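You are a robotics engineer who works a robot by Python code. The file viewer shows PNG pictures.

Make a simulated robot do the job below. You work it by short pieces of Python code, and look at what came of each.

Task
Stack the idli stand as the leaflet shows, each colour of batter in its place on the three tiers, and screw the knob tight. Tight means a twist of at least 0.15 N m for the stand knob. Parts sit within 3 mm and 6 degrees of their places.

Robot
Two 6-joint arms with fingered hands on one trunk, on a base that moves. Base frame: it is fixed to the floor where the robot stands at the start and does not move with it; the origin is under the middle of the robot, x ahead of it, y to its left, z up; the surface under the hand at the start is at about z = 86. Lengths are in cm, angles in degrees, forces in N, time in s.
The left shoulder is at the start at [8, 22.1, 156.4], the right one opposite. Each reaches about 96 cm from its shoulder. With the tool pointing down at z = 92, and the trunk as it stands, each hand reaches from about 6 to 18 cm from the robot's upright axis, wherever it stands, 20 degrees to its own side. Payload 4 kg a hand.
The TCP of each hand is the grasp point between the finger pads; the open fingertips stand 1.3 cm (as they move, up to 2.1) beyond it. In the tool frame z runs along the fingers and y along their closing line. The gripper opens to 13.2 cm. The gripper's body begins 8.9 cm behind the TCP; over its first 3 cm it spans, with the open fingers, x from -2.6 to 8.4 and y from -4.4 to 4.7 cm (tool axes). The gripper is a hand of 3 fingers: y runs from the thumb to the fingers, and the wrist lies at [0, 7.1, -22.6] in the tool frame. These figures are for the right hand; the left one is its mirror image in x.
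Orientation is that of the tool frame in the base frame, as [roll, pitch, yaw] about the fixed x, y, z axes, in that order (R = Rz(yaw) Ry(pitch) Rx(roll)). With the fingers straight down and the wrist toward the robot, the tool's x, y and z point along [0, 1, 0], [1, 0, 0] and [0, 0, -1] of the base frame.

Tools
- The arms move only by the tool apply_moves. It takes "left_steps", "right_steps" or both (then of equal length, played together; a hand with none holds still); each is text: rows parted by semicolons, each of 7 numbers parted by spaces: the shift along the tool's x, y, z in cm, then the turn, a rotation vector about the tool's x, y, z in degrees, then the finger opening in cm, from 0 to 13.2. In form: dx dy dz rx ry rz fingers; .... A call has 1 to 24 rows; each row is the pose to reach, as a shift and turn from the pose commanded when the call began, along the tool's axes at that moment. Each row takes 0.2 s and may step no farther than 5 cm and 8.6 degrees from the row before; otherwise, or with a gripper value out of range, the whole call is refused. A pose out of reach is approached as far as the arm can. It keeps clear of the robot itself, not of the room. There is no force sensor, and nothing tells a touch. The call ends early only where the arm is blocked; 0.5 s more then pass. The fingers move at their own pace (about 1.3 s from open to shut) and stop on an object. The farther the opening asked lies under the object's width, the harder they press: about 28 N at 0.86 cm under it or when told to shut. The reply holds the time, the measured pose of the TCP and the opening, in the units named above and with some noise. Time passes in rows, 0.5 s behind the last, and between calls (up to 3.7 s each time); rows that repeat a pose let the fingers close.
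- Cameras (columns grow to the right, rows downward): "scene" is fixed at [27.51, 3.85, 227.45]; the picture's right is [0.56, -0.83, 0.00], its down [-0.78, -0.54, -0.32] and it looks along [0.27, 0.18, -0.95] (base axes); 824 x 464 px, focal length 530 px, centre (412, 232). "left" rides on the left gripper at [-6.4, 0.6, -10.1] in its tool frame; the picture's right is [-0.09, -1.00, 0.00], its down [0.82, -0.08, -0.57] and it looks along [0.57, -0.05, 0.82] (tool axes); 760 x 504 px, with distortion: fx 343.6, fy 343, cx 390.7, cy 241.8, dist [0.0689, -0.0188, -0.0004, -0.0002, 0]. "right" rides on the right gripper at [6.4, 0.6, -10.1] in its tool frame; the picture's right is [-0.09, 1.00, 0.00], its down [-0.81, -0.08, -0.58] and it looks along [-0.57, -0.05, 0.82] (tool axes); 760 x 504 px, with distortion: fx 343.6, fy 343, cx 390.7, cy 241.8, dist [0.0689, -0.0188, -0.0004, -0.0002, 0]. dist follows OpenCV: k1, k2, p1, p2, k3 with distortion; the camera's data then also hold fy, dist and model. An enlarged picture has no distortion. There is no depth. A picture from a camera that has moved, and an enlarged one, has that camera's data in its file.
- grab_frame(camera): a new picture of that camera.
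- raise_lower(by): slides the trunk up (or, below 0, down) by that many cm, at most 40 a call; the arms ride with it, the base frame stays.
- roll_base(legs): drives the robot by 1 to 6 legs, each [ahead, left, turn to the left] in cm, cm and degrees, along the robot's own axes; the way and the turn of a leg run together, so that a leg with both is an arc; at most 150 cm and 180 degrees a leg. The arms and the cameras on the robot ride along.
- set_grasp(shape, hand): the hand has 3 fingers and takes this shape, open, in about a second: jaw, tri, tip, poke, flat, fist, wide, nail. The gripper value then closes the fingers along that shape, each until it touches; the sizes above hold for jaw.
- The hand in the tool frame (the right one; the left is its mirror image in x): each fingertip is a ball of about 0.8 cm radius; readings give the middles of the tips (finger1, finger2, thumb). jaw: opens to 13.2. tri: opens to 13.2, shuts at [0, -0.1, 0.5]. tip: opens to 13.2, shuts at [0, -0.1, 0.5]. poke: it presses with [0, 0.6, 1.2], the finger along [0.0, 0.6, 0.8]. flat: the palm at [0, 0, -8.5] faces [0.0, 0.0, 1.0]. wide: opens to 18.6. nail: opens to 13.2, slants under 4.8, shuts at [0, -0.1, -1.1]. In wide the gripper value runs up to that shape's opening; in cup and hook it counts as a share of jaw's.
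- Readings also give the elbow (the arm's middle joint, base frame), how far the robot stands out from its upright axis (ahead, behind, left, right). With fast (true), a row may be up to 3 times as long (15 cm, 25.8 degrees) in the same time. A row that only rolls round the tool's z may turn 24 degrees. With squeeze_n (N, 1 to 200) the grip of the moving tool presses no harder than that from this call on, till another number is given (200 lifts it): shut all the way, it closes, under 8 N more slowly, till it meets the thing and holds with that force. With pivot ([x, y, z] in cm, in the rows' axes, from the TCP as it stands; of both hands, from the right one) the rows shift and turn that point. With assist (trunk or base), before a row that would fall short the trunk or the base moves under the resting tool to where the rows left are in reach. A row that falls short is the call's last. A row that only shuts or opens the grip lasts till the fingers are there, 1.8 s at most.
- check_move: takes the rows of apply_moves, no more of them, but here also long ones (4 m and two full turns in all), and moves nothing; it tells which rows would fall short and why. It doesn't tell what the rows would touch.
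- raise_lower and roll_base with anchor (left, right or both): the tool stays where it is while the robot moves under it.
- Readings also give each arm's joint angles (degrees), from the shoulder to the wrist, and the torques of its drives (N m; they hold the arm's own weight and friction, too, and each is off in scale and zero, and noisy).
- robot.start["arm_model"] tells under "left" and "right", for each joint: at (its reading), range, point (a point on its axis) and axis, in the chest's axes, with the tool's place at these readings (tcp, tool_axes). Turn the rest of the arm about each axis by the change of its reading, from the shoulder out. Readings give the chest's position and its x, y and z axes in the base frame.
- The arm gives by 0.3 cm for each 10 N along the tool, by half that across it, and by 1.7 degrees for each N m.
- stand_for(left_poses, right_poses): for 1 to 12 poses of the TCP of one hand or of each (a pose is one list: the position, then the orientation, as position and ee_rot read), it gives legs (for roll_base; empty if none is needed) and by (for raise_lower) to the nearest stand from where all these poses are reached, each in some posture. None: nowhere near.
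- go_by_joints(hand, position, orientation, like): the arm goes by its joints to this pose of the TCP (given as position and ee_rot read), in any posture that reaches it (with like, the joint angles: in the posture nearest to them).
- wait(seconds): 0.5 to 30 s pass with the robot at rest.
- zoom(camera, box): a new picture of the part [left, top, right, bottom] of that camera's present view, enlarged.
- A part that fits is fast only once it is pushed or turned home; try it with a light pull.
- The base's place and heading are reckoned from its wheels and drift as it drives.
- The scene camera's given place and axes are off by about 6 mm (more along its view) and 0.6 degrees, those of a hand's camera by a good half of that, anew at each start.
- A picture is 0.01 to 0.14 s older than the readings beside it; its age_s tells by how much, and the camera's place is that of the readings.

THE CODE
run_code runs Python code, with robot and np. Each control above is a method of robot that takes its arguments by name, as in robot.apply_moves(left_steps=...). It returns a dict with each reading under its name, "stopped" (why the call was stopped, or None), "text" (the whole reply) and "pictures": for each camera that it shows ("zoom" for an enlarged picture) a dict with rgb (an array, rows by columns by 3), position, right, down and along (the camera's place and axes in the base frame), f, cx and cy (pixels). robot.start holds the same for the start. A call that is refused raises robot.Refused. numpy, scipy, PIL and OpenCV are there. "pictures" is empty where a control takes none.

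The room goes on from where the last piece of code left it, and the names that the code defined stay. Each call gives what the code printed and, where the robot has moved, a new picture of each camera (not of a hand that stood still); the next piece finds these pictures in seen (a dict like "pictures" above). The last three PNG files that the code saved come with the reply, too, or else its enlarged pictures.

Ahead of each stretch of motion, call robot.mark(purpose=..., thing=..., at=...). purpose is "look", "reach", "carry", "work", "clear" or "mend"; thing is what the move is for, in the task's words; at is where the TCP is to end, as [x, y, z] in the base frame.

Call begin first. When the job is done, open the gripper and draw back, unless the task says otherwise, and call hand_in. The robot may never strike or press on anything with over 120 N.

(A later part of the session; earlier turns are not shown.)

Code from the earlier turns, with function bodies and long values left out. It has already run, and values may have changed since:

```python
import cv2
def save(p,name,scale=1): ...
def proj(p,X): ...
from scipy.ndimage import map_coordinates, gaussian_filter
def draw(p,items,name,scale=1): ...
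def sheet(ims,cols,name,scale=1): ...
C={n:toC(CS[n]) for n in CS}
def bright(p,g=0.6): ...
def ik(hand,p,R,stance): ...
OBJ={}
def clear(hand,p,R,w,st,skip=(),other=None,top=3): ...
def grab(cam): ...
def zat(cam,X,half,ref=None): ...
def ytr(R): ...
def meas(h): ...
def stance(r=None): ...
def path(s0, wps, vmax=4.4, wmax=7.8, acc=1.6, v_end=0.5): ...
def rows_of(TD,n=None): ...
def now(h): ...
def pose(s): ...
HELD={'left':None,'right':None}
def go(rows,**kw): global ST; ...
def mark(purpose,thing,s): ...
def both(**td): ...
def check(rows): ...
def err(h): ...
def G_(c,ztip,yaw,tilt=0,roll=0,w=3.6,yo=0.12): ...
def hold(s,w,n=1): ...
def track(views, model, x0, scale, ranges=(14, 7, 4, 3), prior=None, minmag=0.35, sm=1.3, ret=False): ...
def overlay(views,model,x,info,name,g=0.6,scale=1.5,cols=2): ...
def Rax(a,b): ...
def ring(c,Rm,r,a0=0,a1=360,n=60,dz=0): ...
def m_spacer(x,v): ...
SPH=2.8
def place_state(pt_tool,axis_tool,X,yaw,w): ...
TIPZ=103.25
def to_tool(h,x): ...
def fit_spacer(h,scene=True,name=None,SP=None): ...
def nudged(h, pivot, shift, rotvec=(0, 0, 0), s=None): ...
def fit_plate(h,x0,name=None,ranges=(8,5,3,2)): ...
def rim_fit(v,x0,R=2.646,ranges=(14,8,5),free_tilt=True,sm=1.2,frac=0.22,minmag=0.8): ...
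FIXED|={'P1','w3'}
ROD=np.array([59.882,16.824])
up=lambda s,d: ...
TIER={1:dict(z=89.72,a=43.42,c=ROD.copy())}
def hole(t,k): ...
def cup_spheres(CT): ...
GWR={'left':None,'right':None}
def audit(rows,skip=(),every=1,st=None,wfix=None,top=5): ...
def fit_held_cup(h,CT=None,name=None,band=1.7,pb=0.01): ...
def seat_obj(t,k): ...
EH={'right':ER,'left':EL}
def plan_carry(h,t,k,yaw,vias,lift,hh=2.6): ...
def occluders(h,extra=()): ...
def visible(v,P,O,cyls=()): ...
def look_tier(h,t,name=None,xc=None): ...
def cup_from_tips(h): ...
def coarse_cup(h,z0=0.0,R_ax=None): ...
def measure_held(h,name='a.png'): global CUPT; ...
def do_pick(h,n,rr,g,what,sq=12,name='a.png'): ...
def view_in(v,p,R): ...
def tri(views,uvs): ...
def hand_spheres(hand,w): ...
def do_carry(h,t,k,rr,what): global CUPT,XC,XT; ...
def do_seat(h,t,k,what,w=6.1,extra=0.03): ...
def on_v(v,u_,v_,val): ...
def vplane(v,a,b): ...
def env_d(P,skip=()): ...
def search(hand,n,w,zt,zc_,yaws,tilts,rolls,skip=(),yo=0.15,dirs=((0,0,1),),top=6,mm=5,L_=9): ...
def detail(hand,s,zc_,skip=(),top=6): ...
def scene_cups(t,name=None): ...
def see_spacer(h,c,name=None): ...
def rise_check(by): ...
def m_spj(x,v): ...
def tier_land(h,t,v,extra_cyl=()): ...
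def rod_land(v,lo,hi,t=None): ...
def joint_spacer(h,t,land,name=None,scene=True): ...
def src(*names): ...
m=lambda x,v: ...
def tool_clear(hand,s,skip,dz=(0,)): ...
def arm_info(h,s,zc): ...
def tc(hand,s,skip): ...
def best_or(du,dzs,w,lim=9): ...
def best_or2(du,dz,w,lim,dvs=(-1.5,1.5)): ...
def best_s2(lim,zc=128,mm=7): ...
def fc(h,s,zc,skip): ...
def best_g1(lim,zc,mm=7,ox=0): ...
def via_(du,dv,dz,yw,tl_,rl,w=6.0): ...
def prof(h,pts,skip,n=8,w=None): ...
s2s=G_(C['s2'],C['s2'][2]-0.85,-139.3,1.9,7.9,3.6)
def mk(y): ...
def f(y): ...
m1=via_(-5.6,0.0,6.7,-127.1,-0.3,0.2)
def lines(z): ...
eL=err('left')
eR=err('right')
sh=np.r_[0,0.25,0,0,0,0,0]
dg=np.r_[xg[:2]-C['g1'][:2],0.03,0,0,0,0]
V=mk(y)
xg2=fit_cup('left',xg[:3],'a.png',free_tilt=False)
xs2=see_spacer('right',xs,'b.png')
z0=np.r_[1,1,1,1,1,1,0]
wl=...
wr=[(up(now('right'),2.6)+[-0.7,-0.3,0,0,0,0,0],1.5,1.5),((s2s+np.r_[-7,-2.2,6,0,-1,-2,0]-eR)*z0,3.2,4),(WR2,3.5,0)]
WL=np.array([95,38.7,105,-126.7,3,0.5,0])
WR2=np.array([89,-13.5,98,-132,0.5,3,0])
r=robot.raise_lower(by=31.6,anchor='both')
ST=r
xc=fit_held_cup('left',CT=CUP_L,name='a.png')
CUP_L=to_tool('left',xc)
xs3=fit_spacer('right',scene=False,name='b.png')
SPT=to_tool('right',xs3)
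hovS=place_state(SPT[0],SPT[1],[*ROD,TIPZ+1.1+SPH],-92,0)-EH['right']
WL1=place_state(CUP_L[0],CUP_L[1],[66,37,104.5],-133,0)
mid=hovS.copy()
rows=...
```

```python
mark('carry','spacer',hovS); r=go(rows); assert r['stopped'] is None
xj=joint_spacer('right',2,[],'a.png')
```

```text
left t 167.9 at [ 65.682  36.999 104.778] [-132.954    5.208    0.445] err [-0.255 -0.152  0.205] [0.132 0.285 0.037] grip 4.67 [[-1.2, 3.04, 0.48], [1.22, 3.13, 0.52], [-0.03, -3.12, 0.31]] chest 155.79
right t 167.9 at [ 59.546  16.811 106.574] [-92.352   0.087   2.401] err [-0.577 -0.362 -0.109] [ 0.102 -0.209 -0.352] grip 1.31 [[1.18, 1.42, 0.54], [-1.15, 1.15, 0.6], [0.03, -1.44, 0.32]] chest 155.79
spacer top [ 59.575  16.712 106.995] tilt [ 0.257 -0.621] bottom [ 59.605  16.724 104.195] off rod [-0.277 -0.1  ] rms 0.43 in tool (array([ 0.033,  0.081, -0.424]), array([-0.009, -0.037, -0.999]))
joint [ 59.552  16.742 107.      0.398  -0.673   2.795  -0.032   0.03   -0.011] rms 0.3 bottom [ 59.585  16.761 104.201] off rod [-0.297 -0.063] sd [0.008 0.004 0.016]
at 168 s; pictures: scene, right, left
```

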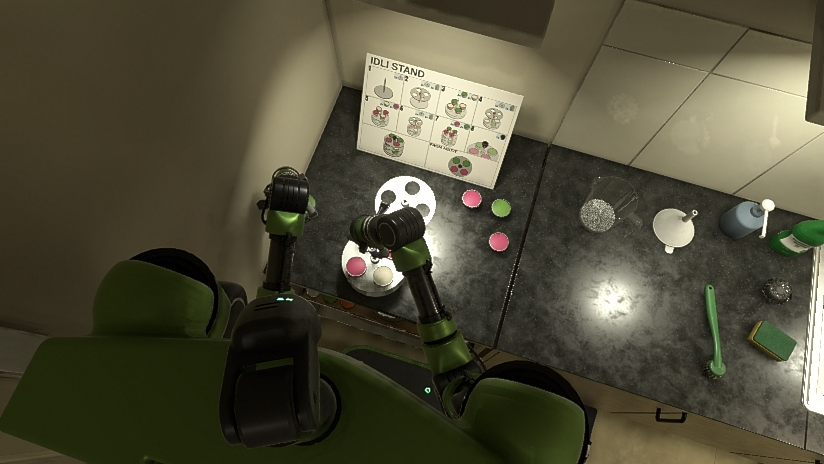

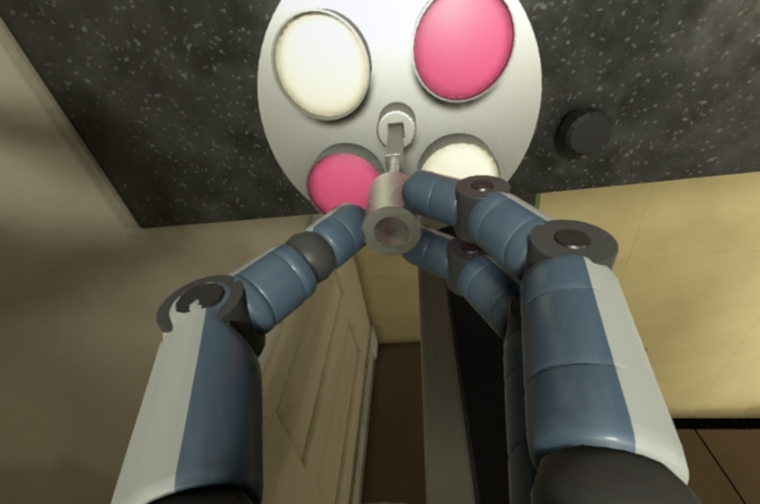

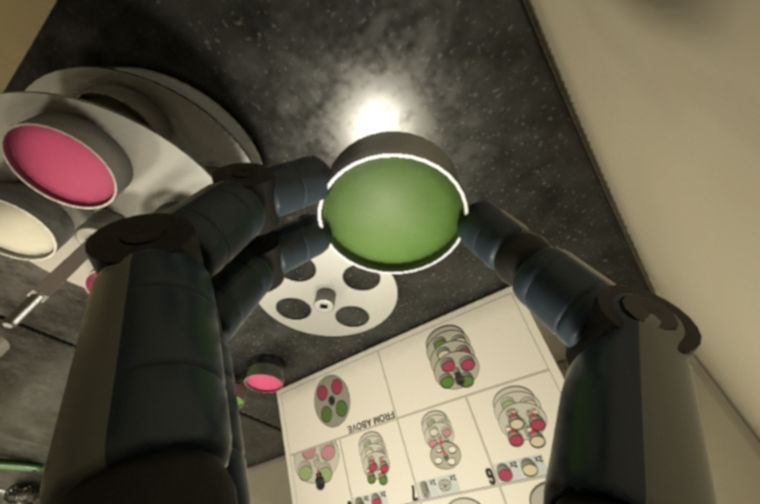

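```python
EH['right']=np.r_[-0.55,-0.36,-0.07,0,0,0,0]
bot=xj[:3]-SPH*Rax(xj[3],xj[4])[:,2]
a=nudged('right',bot-err('right')[:3],[ROD[0]-bot[0],ROD[1]-bot[1],-0.5],[-xj[3],-xj[4],0]); b=up(a,-1.5)
rr=rows_of(path(now('right'),[(a,0.6,0),(b,0.6,0)],v_end=0.3)); mark('carry','spacer',b); r=go({'right':rr}); assert r['stopped'] is None
xj=joint_spacer('right',2,[],'b.png')
```

```text
right t 169.2 at [ 59.813  16.937 104.501] [-91.899  -0.554   2.079] err [-0.635 -0.316 -0.182] [ 0.202 -0.229  0.102] grip 1.26 [[1.18, 1.42, 0.54], [-1.15, 1.15, 0.6], [0.03, -1.44, 0.32]] chest 155.79
spacer top [ 59.829  16.832 104.914] tilt [ 0.493 -1.449] bottom [ 59.9    16.856 102.115] off rod [0.018 0.032] rms 0.34 in tool (array([ 0.016,  0.089, -0.417]), array([-0.035, -0.027, -0.999]))
joint [ 59.841  16.833 105.123   0.647  -1.517   2.786   0.003   0.001   0.195] rms 0.32 bottom [ 59.915  16.865 102.324] off rod [0.033 0.041] sd [0.008 0.004 0.016]
at 169 s; pictures: scene, right
```

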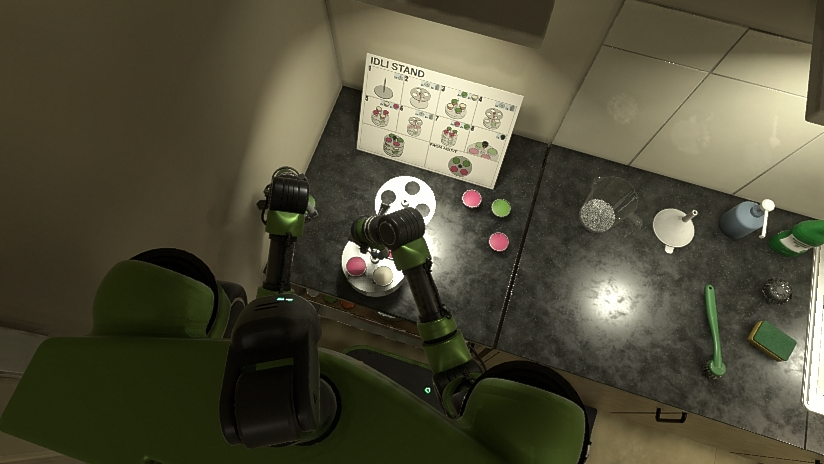

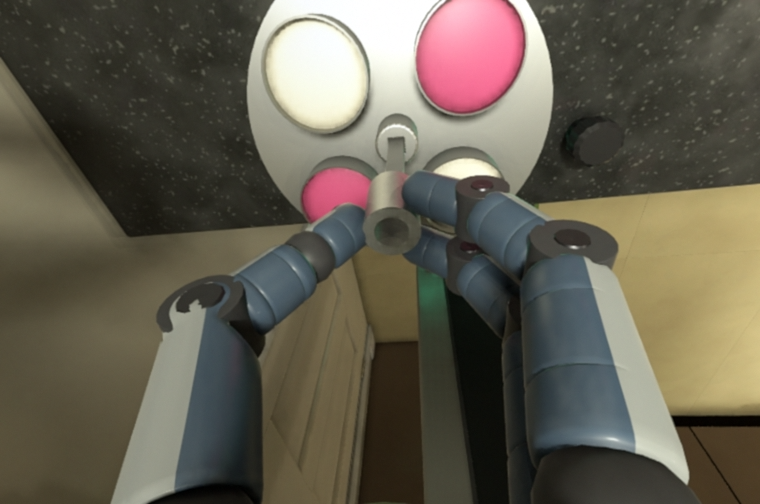

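```python
bot=xj[:3]-SPH*Rax(xj[3],xj[4])[:,2]
a=nudged('right',bot-err('right')[:3],[-0.025,-0.035,-0.3],[-0.4,0.7,0]); b=up(a,-1.7)
rr=rows_of(path(now('right'),[(a,0.5,0),(b,0.45,0)],v_end=0.3)); mark('carry','spacer',b); r=go({'right':rr}); assert r['stopped'] is None
x=fit_spacer('right',scene=False,name='a.png')
```

```text
right t 171.0 at [ 59.804  16.756 102.684] [-91.973  -1.392   1.274] err [-0.644 -0.477  0.001] [-0.173 -0.064  0.043] grip 1.26 [[1.18, 1.42, 0.54], [-1.15, 1.15, 0.6], [0.03, -1.44, 0.32]] chest 155.79
spacer top [ 59.823  16.657 103.094] tilt [-0.056 -0.551] bottom [ 59.85   16.654 100.294] off rod [-0.032 -0.17 ] rms 0.32 in tool (array([ 0.012,  0.09 , -0.412]), array([-0.034, -0.023, -0.999]))
at 171 s; pictures: scene, right, a.png
```

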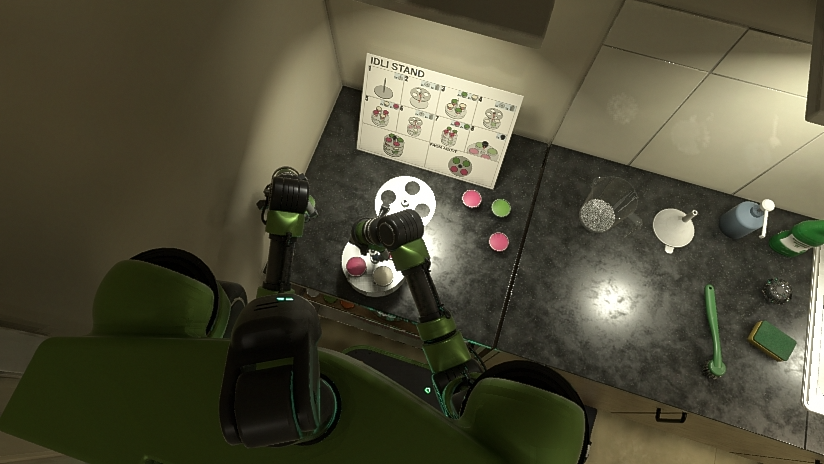

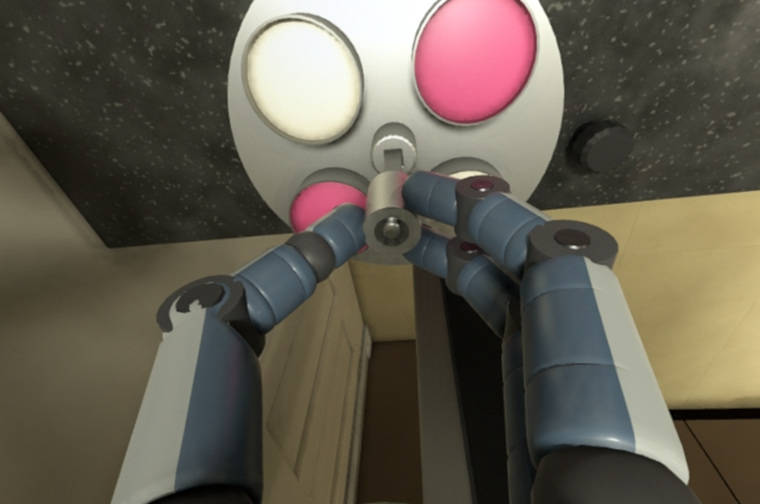

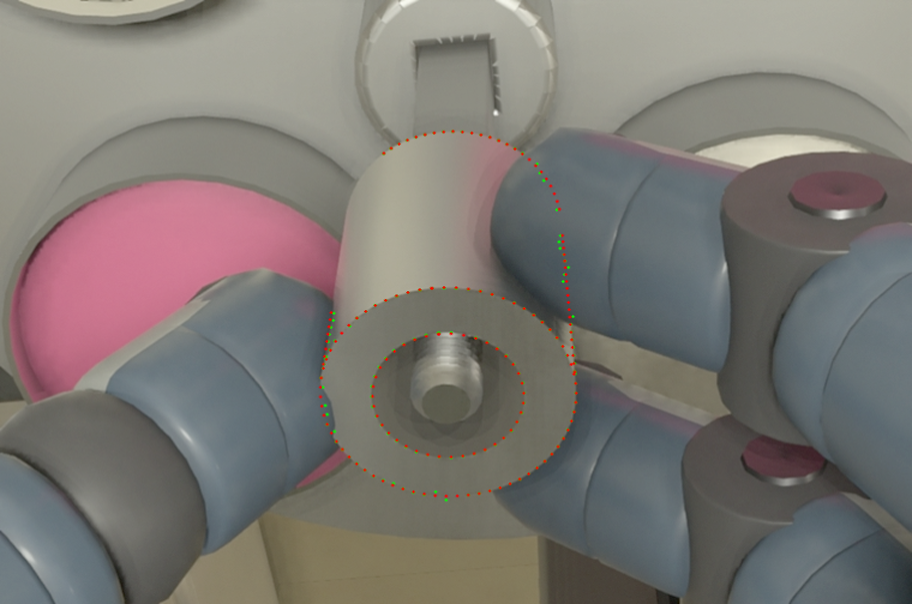

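```python
low=up(now('right'),-(103.09-99.46))
rr=rows_of(path(now('right'),[(low,1.2,0)],v_end=0.3)); rr=np.vstack([rr,hold(low,4.2)])
VL=[grab('right'),zat('right',[63.6,20.5,96.4],85),zat('right',[63.6,13.1,96.4],85),zat('right',[*ROD,96.7],42)]
mark('carry','spacer',low); r=go({'right':rr}); assert r['stopped'] is None
HELD['right']=None; GWR['right']=None; OBJ['sp3']=[(np.array([*ROD,0]),1.05,96.66,99.46)]
v=zat('right',[*ROD,99],90); m=lambda x,v:m_spacer(np.r_[x,0,0,2.8],v)
x,info=track([v],m,[*ROD,99.46],[.1,.1,.1],ranges=(12,6,3,2),minmag=0.2,prior=[1,1,1]); overlay([v],m,x,info,'a.png',scale=1.0); print(x,info['rms'])
st=stance()
for yw in range(-140,-45,10):
    s=G_(C['P3'],87.75,yw,0,0,4.2,0.27); o,L=clear('right',*pose(s),4.2,st,('P3','table'),top=1)
    s2_=G_(ROD,106.2,yw,0,0,4.2,0.27); s3_=G_(ROD,101,yw,0,0,4.2,0.27)
    print(yw,round(o['margin']),L,'| stand',round(ik('right',*pose(s2_),st)['margin']),round(ik('right',*pose(s3_),st)['margin']))
```

```text
right t 173.0 at [59.916 16.932 98.989] [-91.892  -1.446   1.167] err [-0.533 -0.301 -0.064] [-0.279 -0.006  0.127] grip 4.31 [[1.22, 2.87, 0.47], [-1.24, 2.91, 0.56], [-0.06, -2.96, 0.45]] chest 155.79
[59.933 16.831 99.417] 0.4460505051012913
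-140 8 [(7.11, 'tier2', 'finger')] | stand 0 1
-130 13 [(7.63, 'tier2', 'finger')] | stand -5 -5
-120 11 [(8.24, 'tier2', 'finger')] | stand 6 7
-110 8 [(8.35, 'tier2', 'bar')] | stand 16 19
-100 5 [(8.15, 'tier2', 'bar')] | stand 26 30
-90 1 [(8.09, 'tier2', 'bar')] | stand 28 36
-80 -3 [(8.16, 'tier2', 'bar')] | stand 23 31
-70 -8 [(8.18, 'leaflet', 'tip')] | stand 18 25
-60 -13 [(7.9, 'leaflet', 'tip')] | stand 13 19
-50 -17 [(7.3, 'tier2', 'finger')] | stand 7 13
at 173 s; pictures: scene, right, a.png
```

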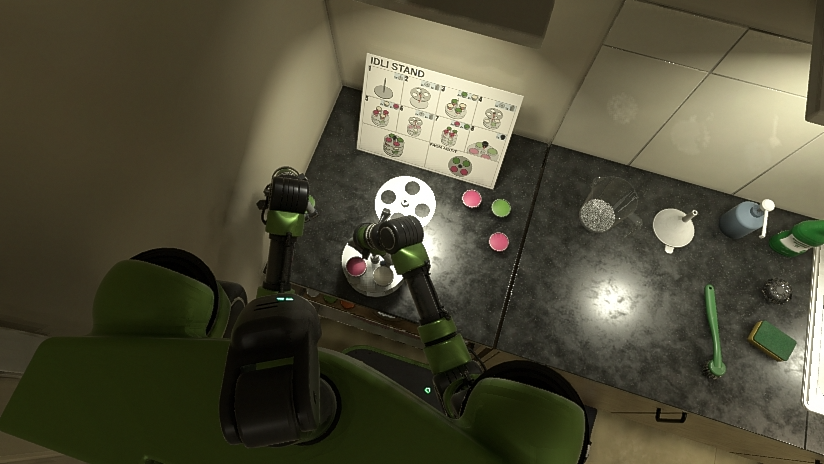

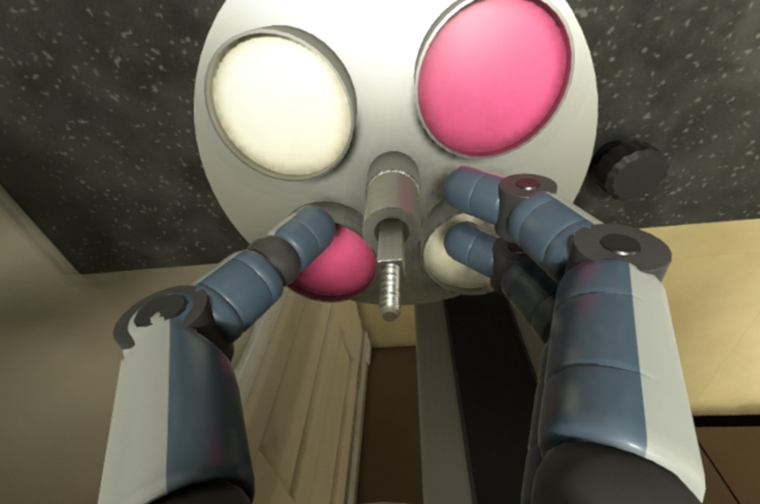

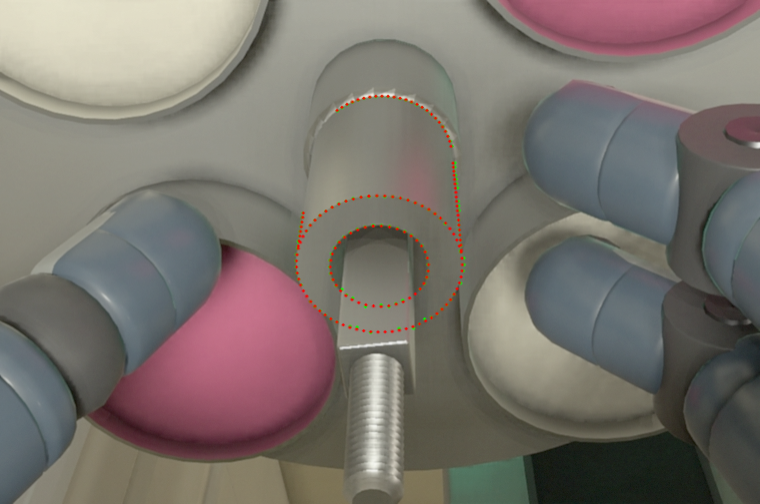

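```python
STUD=zat('right',[*ROD,102.3],42); save(STUD,'b.png',1.5)
ref=grab('right'); zA=zat('right',[63.6,20.5,96.4],118,ref); zB=zat('right',[63.6,13.1,96.4],118,ref); zR=zat('right',[*ROD,101],60,ref)
def rimfit(v,c):
    x,info=rim_fit(v,[*c,0,0],ranges=(10,6,4),free_tilt=False,frac=0.06,minmag=0.4,sm=1.3); return x,info
out=[]
for v,k in ((zA,'A'),(zB,'B')):
    x,info=rimfit(v,hole(2,k)+[0,0,1.7]); print(k,x,x[:3]-hole(2,k),info['rms'],info['n']); out.append(draw(bright(v,0.9),[(proj(v,ring(x[:3],np.eye(3),2.646,n=60)),(255,0,0))],None))
O=occluders('right'); L=tier_land('right',2,ref)
m=lambda x,v:[(P+x,0,w) for P,w in L]
xx,info=track([ref],m,[0,0,0],[.1,.1,.1],ranges=(6,4,2),minmag=1,prior=[.2,.2,.2]); print('plate rim shift',xx,info['rms'],info['n'])
L2=rod_land(zR,99.9,101.2); m=lambda x,v:[(P+x,0,w) for P,w in L2]
xx2,info=track([zR],m,[0,0,0],[.1,.1,.1],ranges=(10,6,3),minmag=0.3,prior=[.2,.2,.01]); print('rod shift',xx2,info['rms'],info['n'])
sheet(out,2,'a.png')
```

```text
A [63.766 20.225 97.048 -0.     0.   ] [ 0.088 -0.29   2.348] 1.3249315847870928 59
B [63.723 13.115 96.793  0.    -0.   ] [0.15  0.087 2.093] 1.0490987422091957 49
plate rim shift [-0.029 -0.006 -0.029] 0.06867456312091874 132
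rod shift [ 0.112 -0.012  0.   ] 0.08387663653588567 61
at 173 s; pictures: b.png, a.png
```

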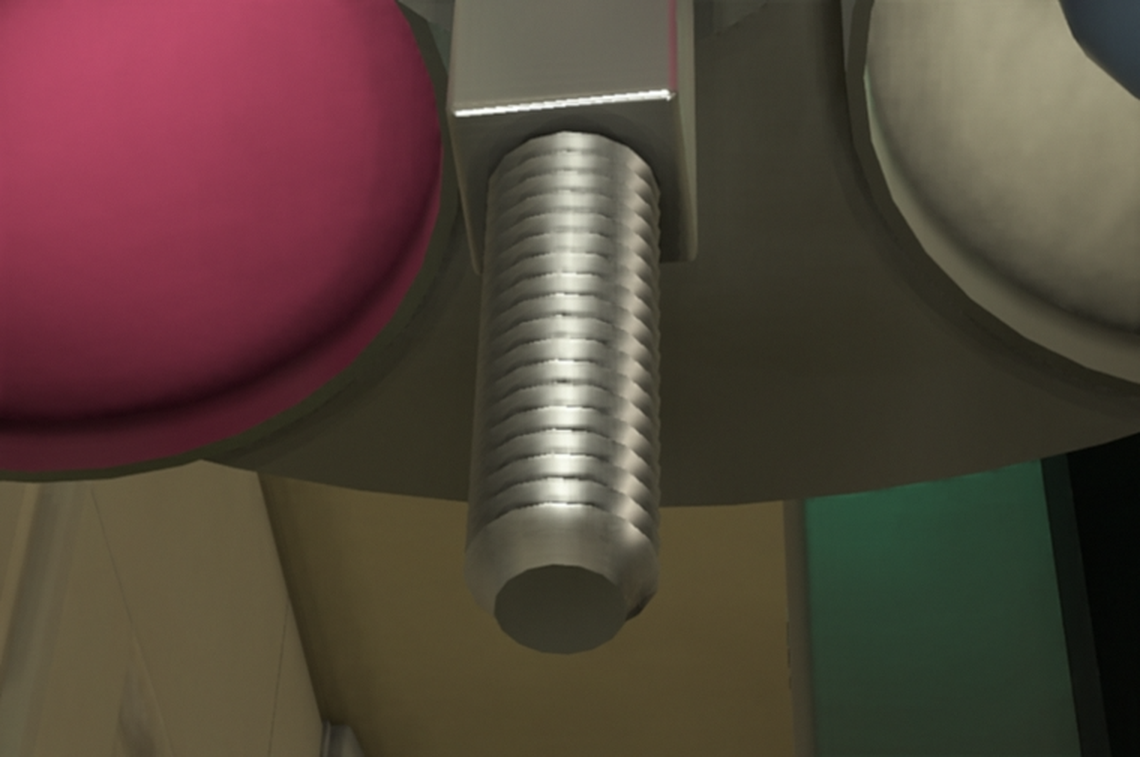

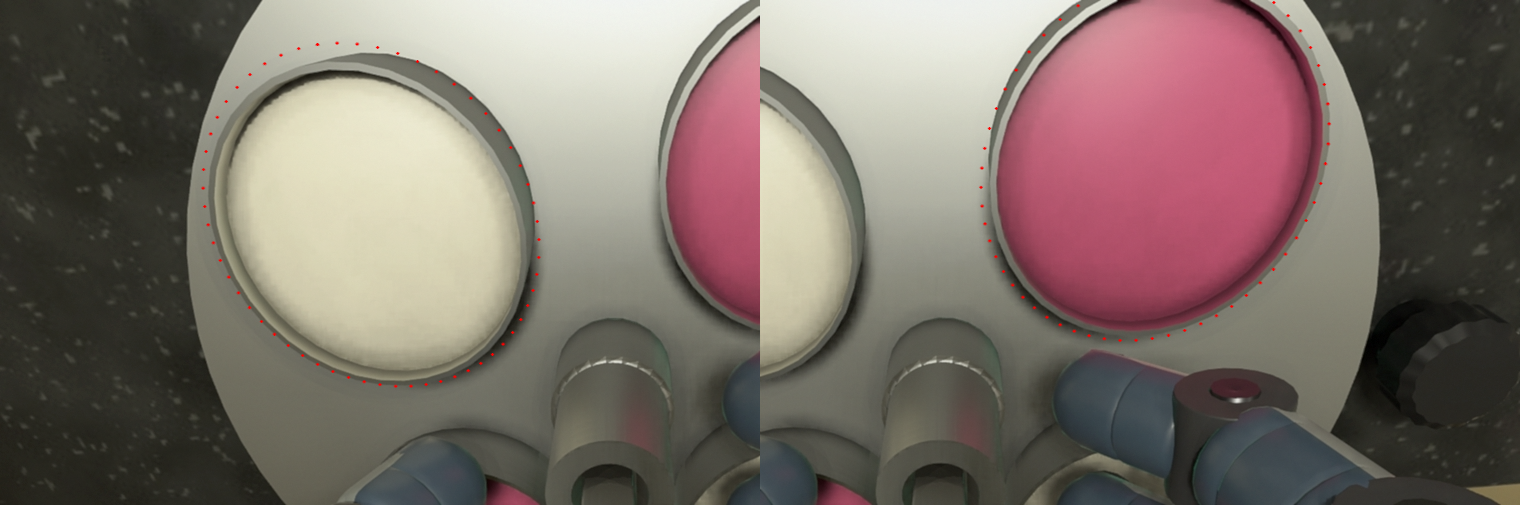

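```python
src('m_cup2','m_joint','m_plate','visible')
LM={}
out=[]
for v,k in ((zA,'A'),(zB,'B')):
    c0=hole(2,k)+[0,0,1.7]+xx
    m=lambda x,v:[(ring([x[0],x[1],c0[2]],np.eye(3),2.646,n=90),0,1),(ring([x[0],x[1],c0[2]],np.eye(3),x[2],n=90),0,1)]
    x,info=track([v],m,[c0[0],c0[1],2.50],[.1,.1,.1],ranges=(4,3,2),minmag=0.6,prior=[.2,.2,.05],sm=1.0); print(k,x,x[:2]-c0[:2],info['rms'],info['n'])
    LM[k]=np.r_[x[:2]-xx[:2],96.4,x[2]]
    out.append(draw(bright(v,0.9),[(proj(v,P),(255,0,0)) for P,_,_ in m(x,v)],None))
sheet(out,2,'a.png')
```

```text
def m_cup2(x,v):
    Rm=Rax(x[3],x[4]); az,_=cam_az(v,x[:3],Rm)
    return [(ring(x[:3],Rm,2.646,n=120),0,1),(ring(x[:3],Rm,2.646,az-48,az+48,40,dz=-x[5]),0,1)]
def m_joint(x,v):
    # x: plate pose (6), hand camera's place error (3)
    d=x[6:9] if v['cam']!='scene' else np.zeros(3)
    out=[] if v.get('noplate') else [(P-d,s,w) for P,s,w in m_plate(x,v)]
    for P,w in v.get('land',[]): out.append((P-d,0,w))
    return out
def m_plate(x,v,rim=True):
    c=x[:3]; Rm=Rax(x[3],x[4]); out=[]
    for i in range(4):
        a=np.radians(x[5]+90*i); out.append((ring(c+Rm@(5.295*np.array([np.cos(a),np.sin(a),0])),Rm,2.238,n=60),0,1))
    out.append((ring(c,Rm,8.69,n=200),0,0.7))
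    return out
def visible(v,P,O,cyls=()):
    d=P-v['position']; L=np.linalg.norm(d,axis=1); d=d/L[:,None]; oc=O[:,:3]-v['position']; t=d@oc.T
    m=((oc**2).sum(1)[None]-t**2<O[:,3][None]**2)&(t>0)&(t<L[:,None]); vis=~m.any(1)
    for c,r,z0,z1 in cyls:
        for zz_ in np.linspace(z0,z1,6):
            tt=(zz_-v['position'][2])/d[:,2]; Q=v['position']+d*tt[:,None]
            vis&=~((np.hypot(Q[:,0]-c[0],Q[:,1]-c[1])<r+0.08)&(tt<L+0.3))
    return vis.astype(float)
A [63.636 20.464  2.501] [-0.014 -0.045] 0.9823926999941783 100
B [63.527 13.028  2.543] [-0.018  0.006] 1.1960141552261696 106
at 173 s; pictures: a.png
```

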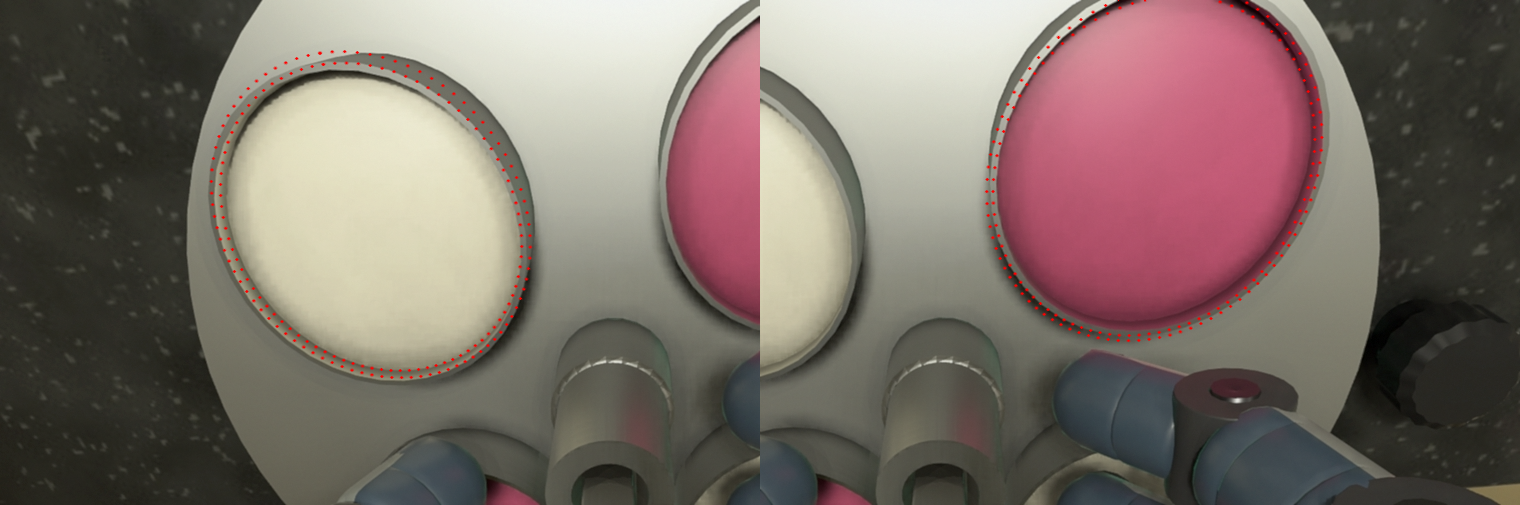

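```python
def rim2(v,c0,rng=0.25,z=None):
    m=lambda x,v:[(ring([x[0],x[1],c0[2]],np.eye(3),2.646,n=90),0,1),(ring([x[0],x[1],c0[2]],np.eye(3),2.51,n=90),0,1)]
    g=gaussian_filter(v['rgb'].astype(float).mean(2),1.0); gy,gx=np.gradient(g); best=None
    for du in np.arange(-rng,rng+.01,0.025):
        for dv in np.arange(-rng,rng+.01,0.025):
            sc=0
            for P,_,_ in m(c0[:2]+[du,dv],v):
                uv=proj(v,P); t=np.gradient(uv,axis=0); t/=np.linalg.norm(t,axis=1)[:,None]
                d=np.abs(map_coordinates(gx,uv.T[::-1],order=1)*t[:,1]-map_coordinates(gy,uv.T[::-1],order=1)*t[:,0]); sc+=np.minimum(d,2).sum()
            if best is None or sc>best[0]: best=(sc,du,dv)
    x,info=track([v],m,c0[:2]+best[1:],[.1,.1],ranges=(2,2),minmag=0.6,prior=[.1,.1],sm=0.9)
    return x,info,draw(bright(v,0.9),[(proj(v,P),(255,0,0)) for P,_,_ in m(x,v)],None)
out=[]
for v,k in ((zA,'A'),(zB,'B')):
    c0=hole(2,k)+[0,0,1.7]+xx; x,info,im=rim2(v,c0); out.append(im); LM[k]=np.r_[x-xx[:2],96.4]
    d=LM[k][:2]-ROD; print(k,x-c0[:2],info['rms'],info['n'],'r',np.hypot(*d),'ang',np.degrees(np.arctan2(d[1],d[0])))
for k in 'CD':
    c0=hole(2,k)+[0,0,1.7]; v=zat('scene',c0,24); x,info,im=rim2(v,c0); out.append(cv2.resize(im,(760,504))); d=x-ROD; print(k,x-c0[:2],info['rms'],info['n'],'r',np.hypot(*d),'ang',np.degrees(np.arctan2(d[1],d[0])))
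sheet(out,2,'a.png')
```

```text
A [-0.136  0.048] 0.9469956924998131 83 r 5.232625153004783 ang 45.608248591146506
B [-0.096  0.153] 1.4104794228500124 88 r 5.118653676246521 ang -45.379498750710944
C [-0.24  -0.067] 1.464949056021971 109 r 5.515580572527668 ang -137.03766815288597
D [0.185 0.024] 1.0537682784081581 139 r 5.184986240489544 ang 132.54847004487812
at 173 s; pictures: a.png
```

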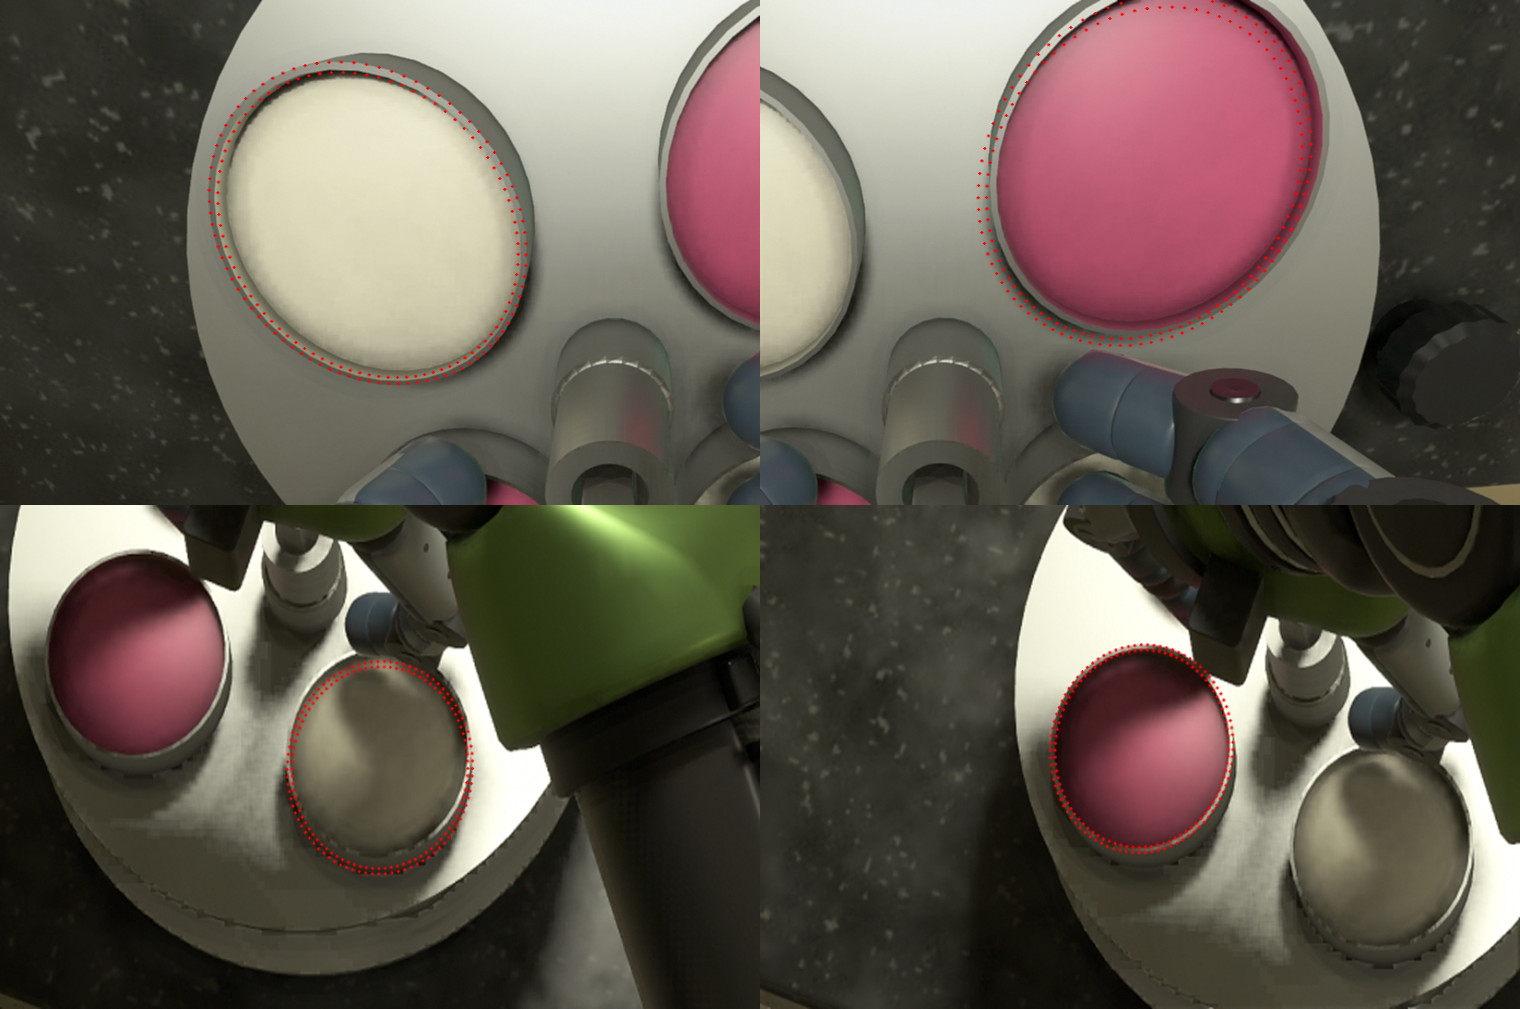

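```python
EH['right']=np.r_[-0.58,-0.36,-0.05,0,0,0,0]
gP=G_(C['P3'],87.75,-127,0,0,4.2,0.27)-EH['right']
s0=now('right')
wps=[(np.array([65.5,17.1,100.3,-94,0,0,4.2]),3.0,2.5),(np.array([76.5,16.2,99,-118,0,0,4.2]),4.0,4),(up(gP,2.6),2.5,0)]
rr=rows_of(path(s0,wps)); audit({'right':rr+np.r_[EH['right'][:6],0]},skip=('table',),top=6); check({'right':np.vstack([rr,gP])})
mark('reach','plate',gP); r=go({'right':rr}); assert r['stopped'] is None
xp=fit_plate('right',[*C['P3'],0,0,-5.07],'a.png'); print(xp[:3]-C['P3'],err('right'))
```

```text
right 10 rows; joint margin (21.0, 9, array([-29.,  27.,   0.,  51.,  22., -44., 145.])) max step 7.0 
    [(0.97, 'sp3', 'tip', 0), (1.43, 'rod', 'tip', 0), (1.58, 'c2B', 'tip', 0), (1.71, 'c2A', 'tip', 0), (1.8, 'P3', 'tip', 9), (3.66, 'tier2', 'tip', 3)]
every row is in reach
right fingertips at the last pose, as now bent (base frame): [[72.8, 34.8, 87.7], [70.6, 35.7, 87.7], [73.8, 40.8, 87.8]]
right t 175.5 at [80.802 15.768 90.875] [-126.932   -0.111    0.208] err [-0.31  -0.212  0.005] [ 0.233 -0.037  0.067] grip 4.31 [[1.22, 2.87, 0.47], [-1.24, 2.91, 0.56], [-0.06, -2.96, 0.45]] chest 155.9
plate [80.607 15.48  86.341 -0.075 -0.163 -5.199] rms 0.35 343
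[ 0.237  0.075 -0.091] [-0.31  -0.212  0.005  0.068 -0.111  0.208  0.   ]
at 176 s; pictures: scene, right, a.png
```

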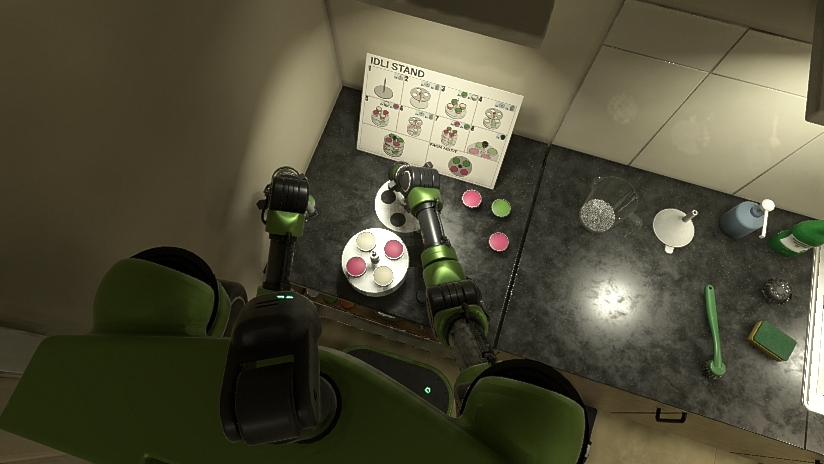

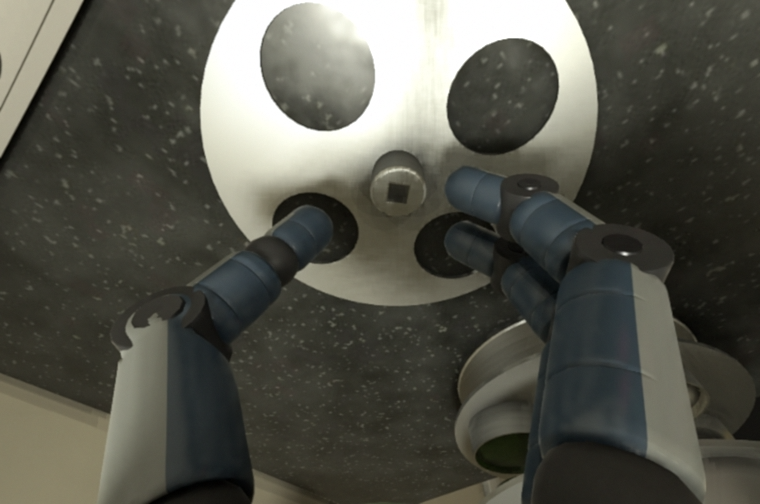

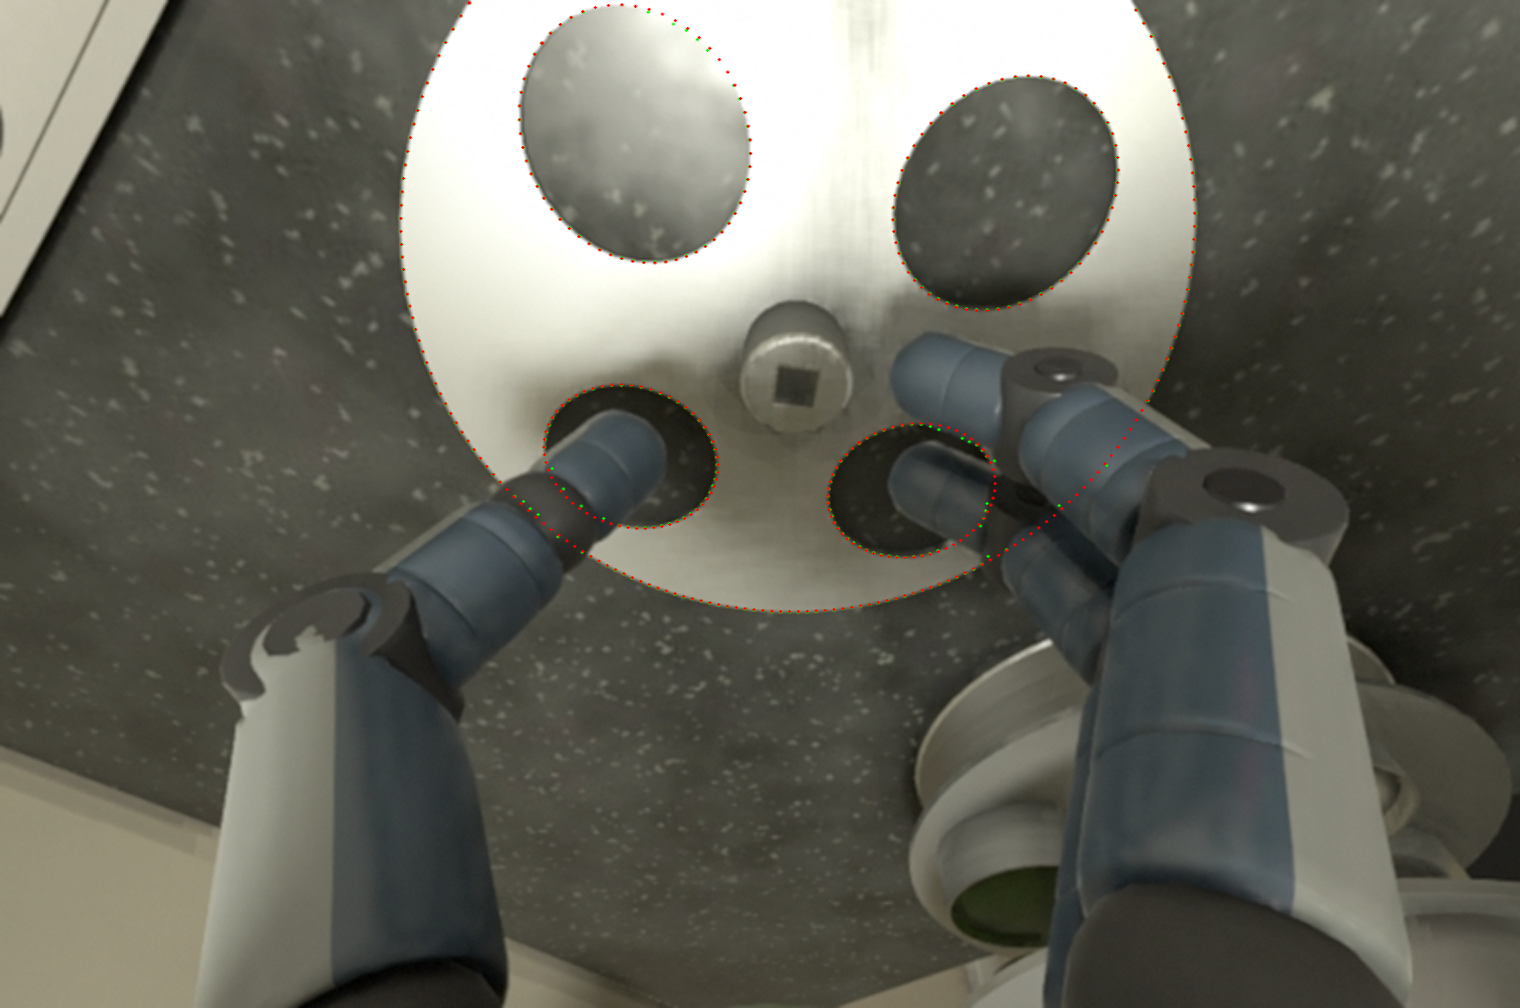

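```python
gP=G_(xp,xp[2]+1.30,-127,0,0,4.2,0.25)-err('right')
rr=rows_of(path(now('right'),[(gP,1.3,0)])); rr=np.vstack([rr,hold(gP,0)])
mark('reach','plate',gP); r=go({'right':rr},squeeze_n=20); assert r['stopped'] is None
xp=fit_plate('right',xp,'a.png'); PT=to_tool('right',xp); PYAW=xp[5]-ytr(meas('right')[1])[0]; print(PT,PYAW)
scene_cups(2,'b.png'); TIER[2]['x'][5]=44.2
```

```text
right t 178.5 at [80.572 15.62  87.847] [-126.778    0.286   -0.077] err [-0.495 -0.272 -0.259] [-0.    -0.219  0.29 ] grip 1.67 [[1.17, 1.6, 0.34], [-1.18, 1.27, 0.45], [-0.05, -1.5, 0.25]] chest 155.9
plate [80.505 15.472 86.329  0.222 -0.515 -7.714] rms 0.3 309
(array([0.028, 0.157, 1.519]), array([ 0.  ,  0.01, -1.  ])) 119.06411070273906
scene tier [59.909 16.833 94.7    0.139 -0.119 43.002] rms 0.17 294
A cup - seat [-0.271  0.078] rms 0.47 112
B cup - seat [ 0.145 -0.046] rms 0.66 101
C cup - seat [0.1  0.03] rms 0.53 94
D cup - seat [ 0.019 -0.08 ] rms 0.49 115
at 178 s; pictures: scene, right, a.png, b.png
```

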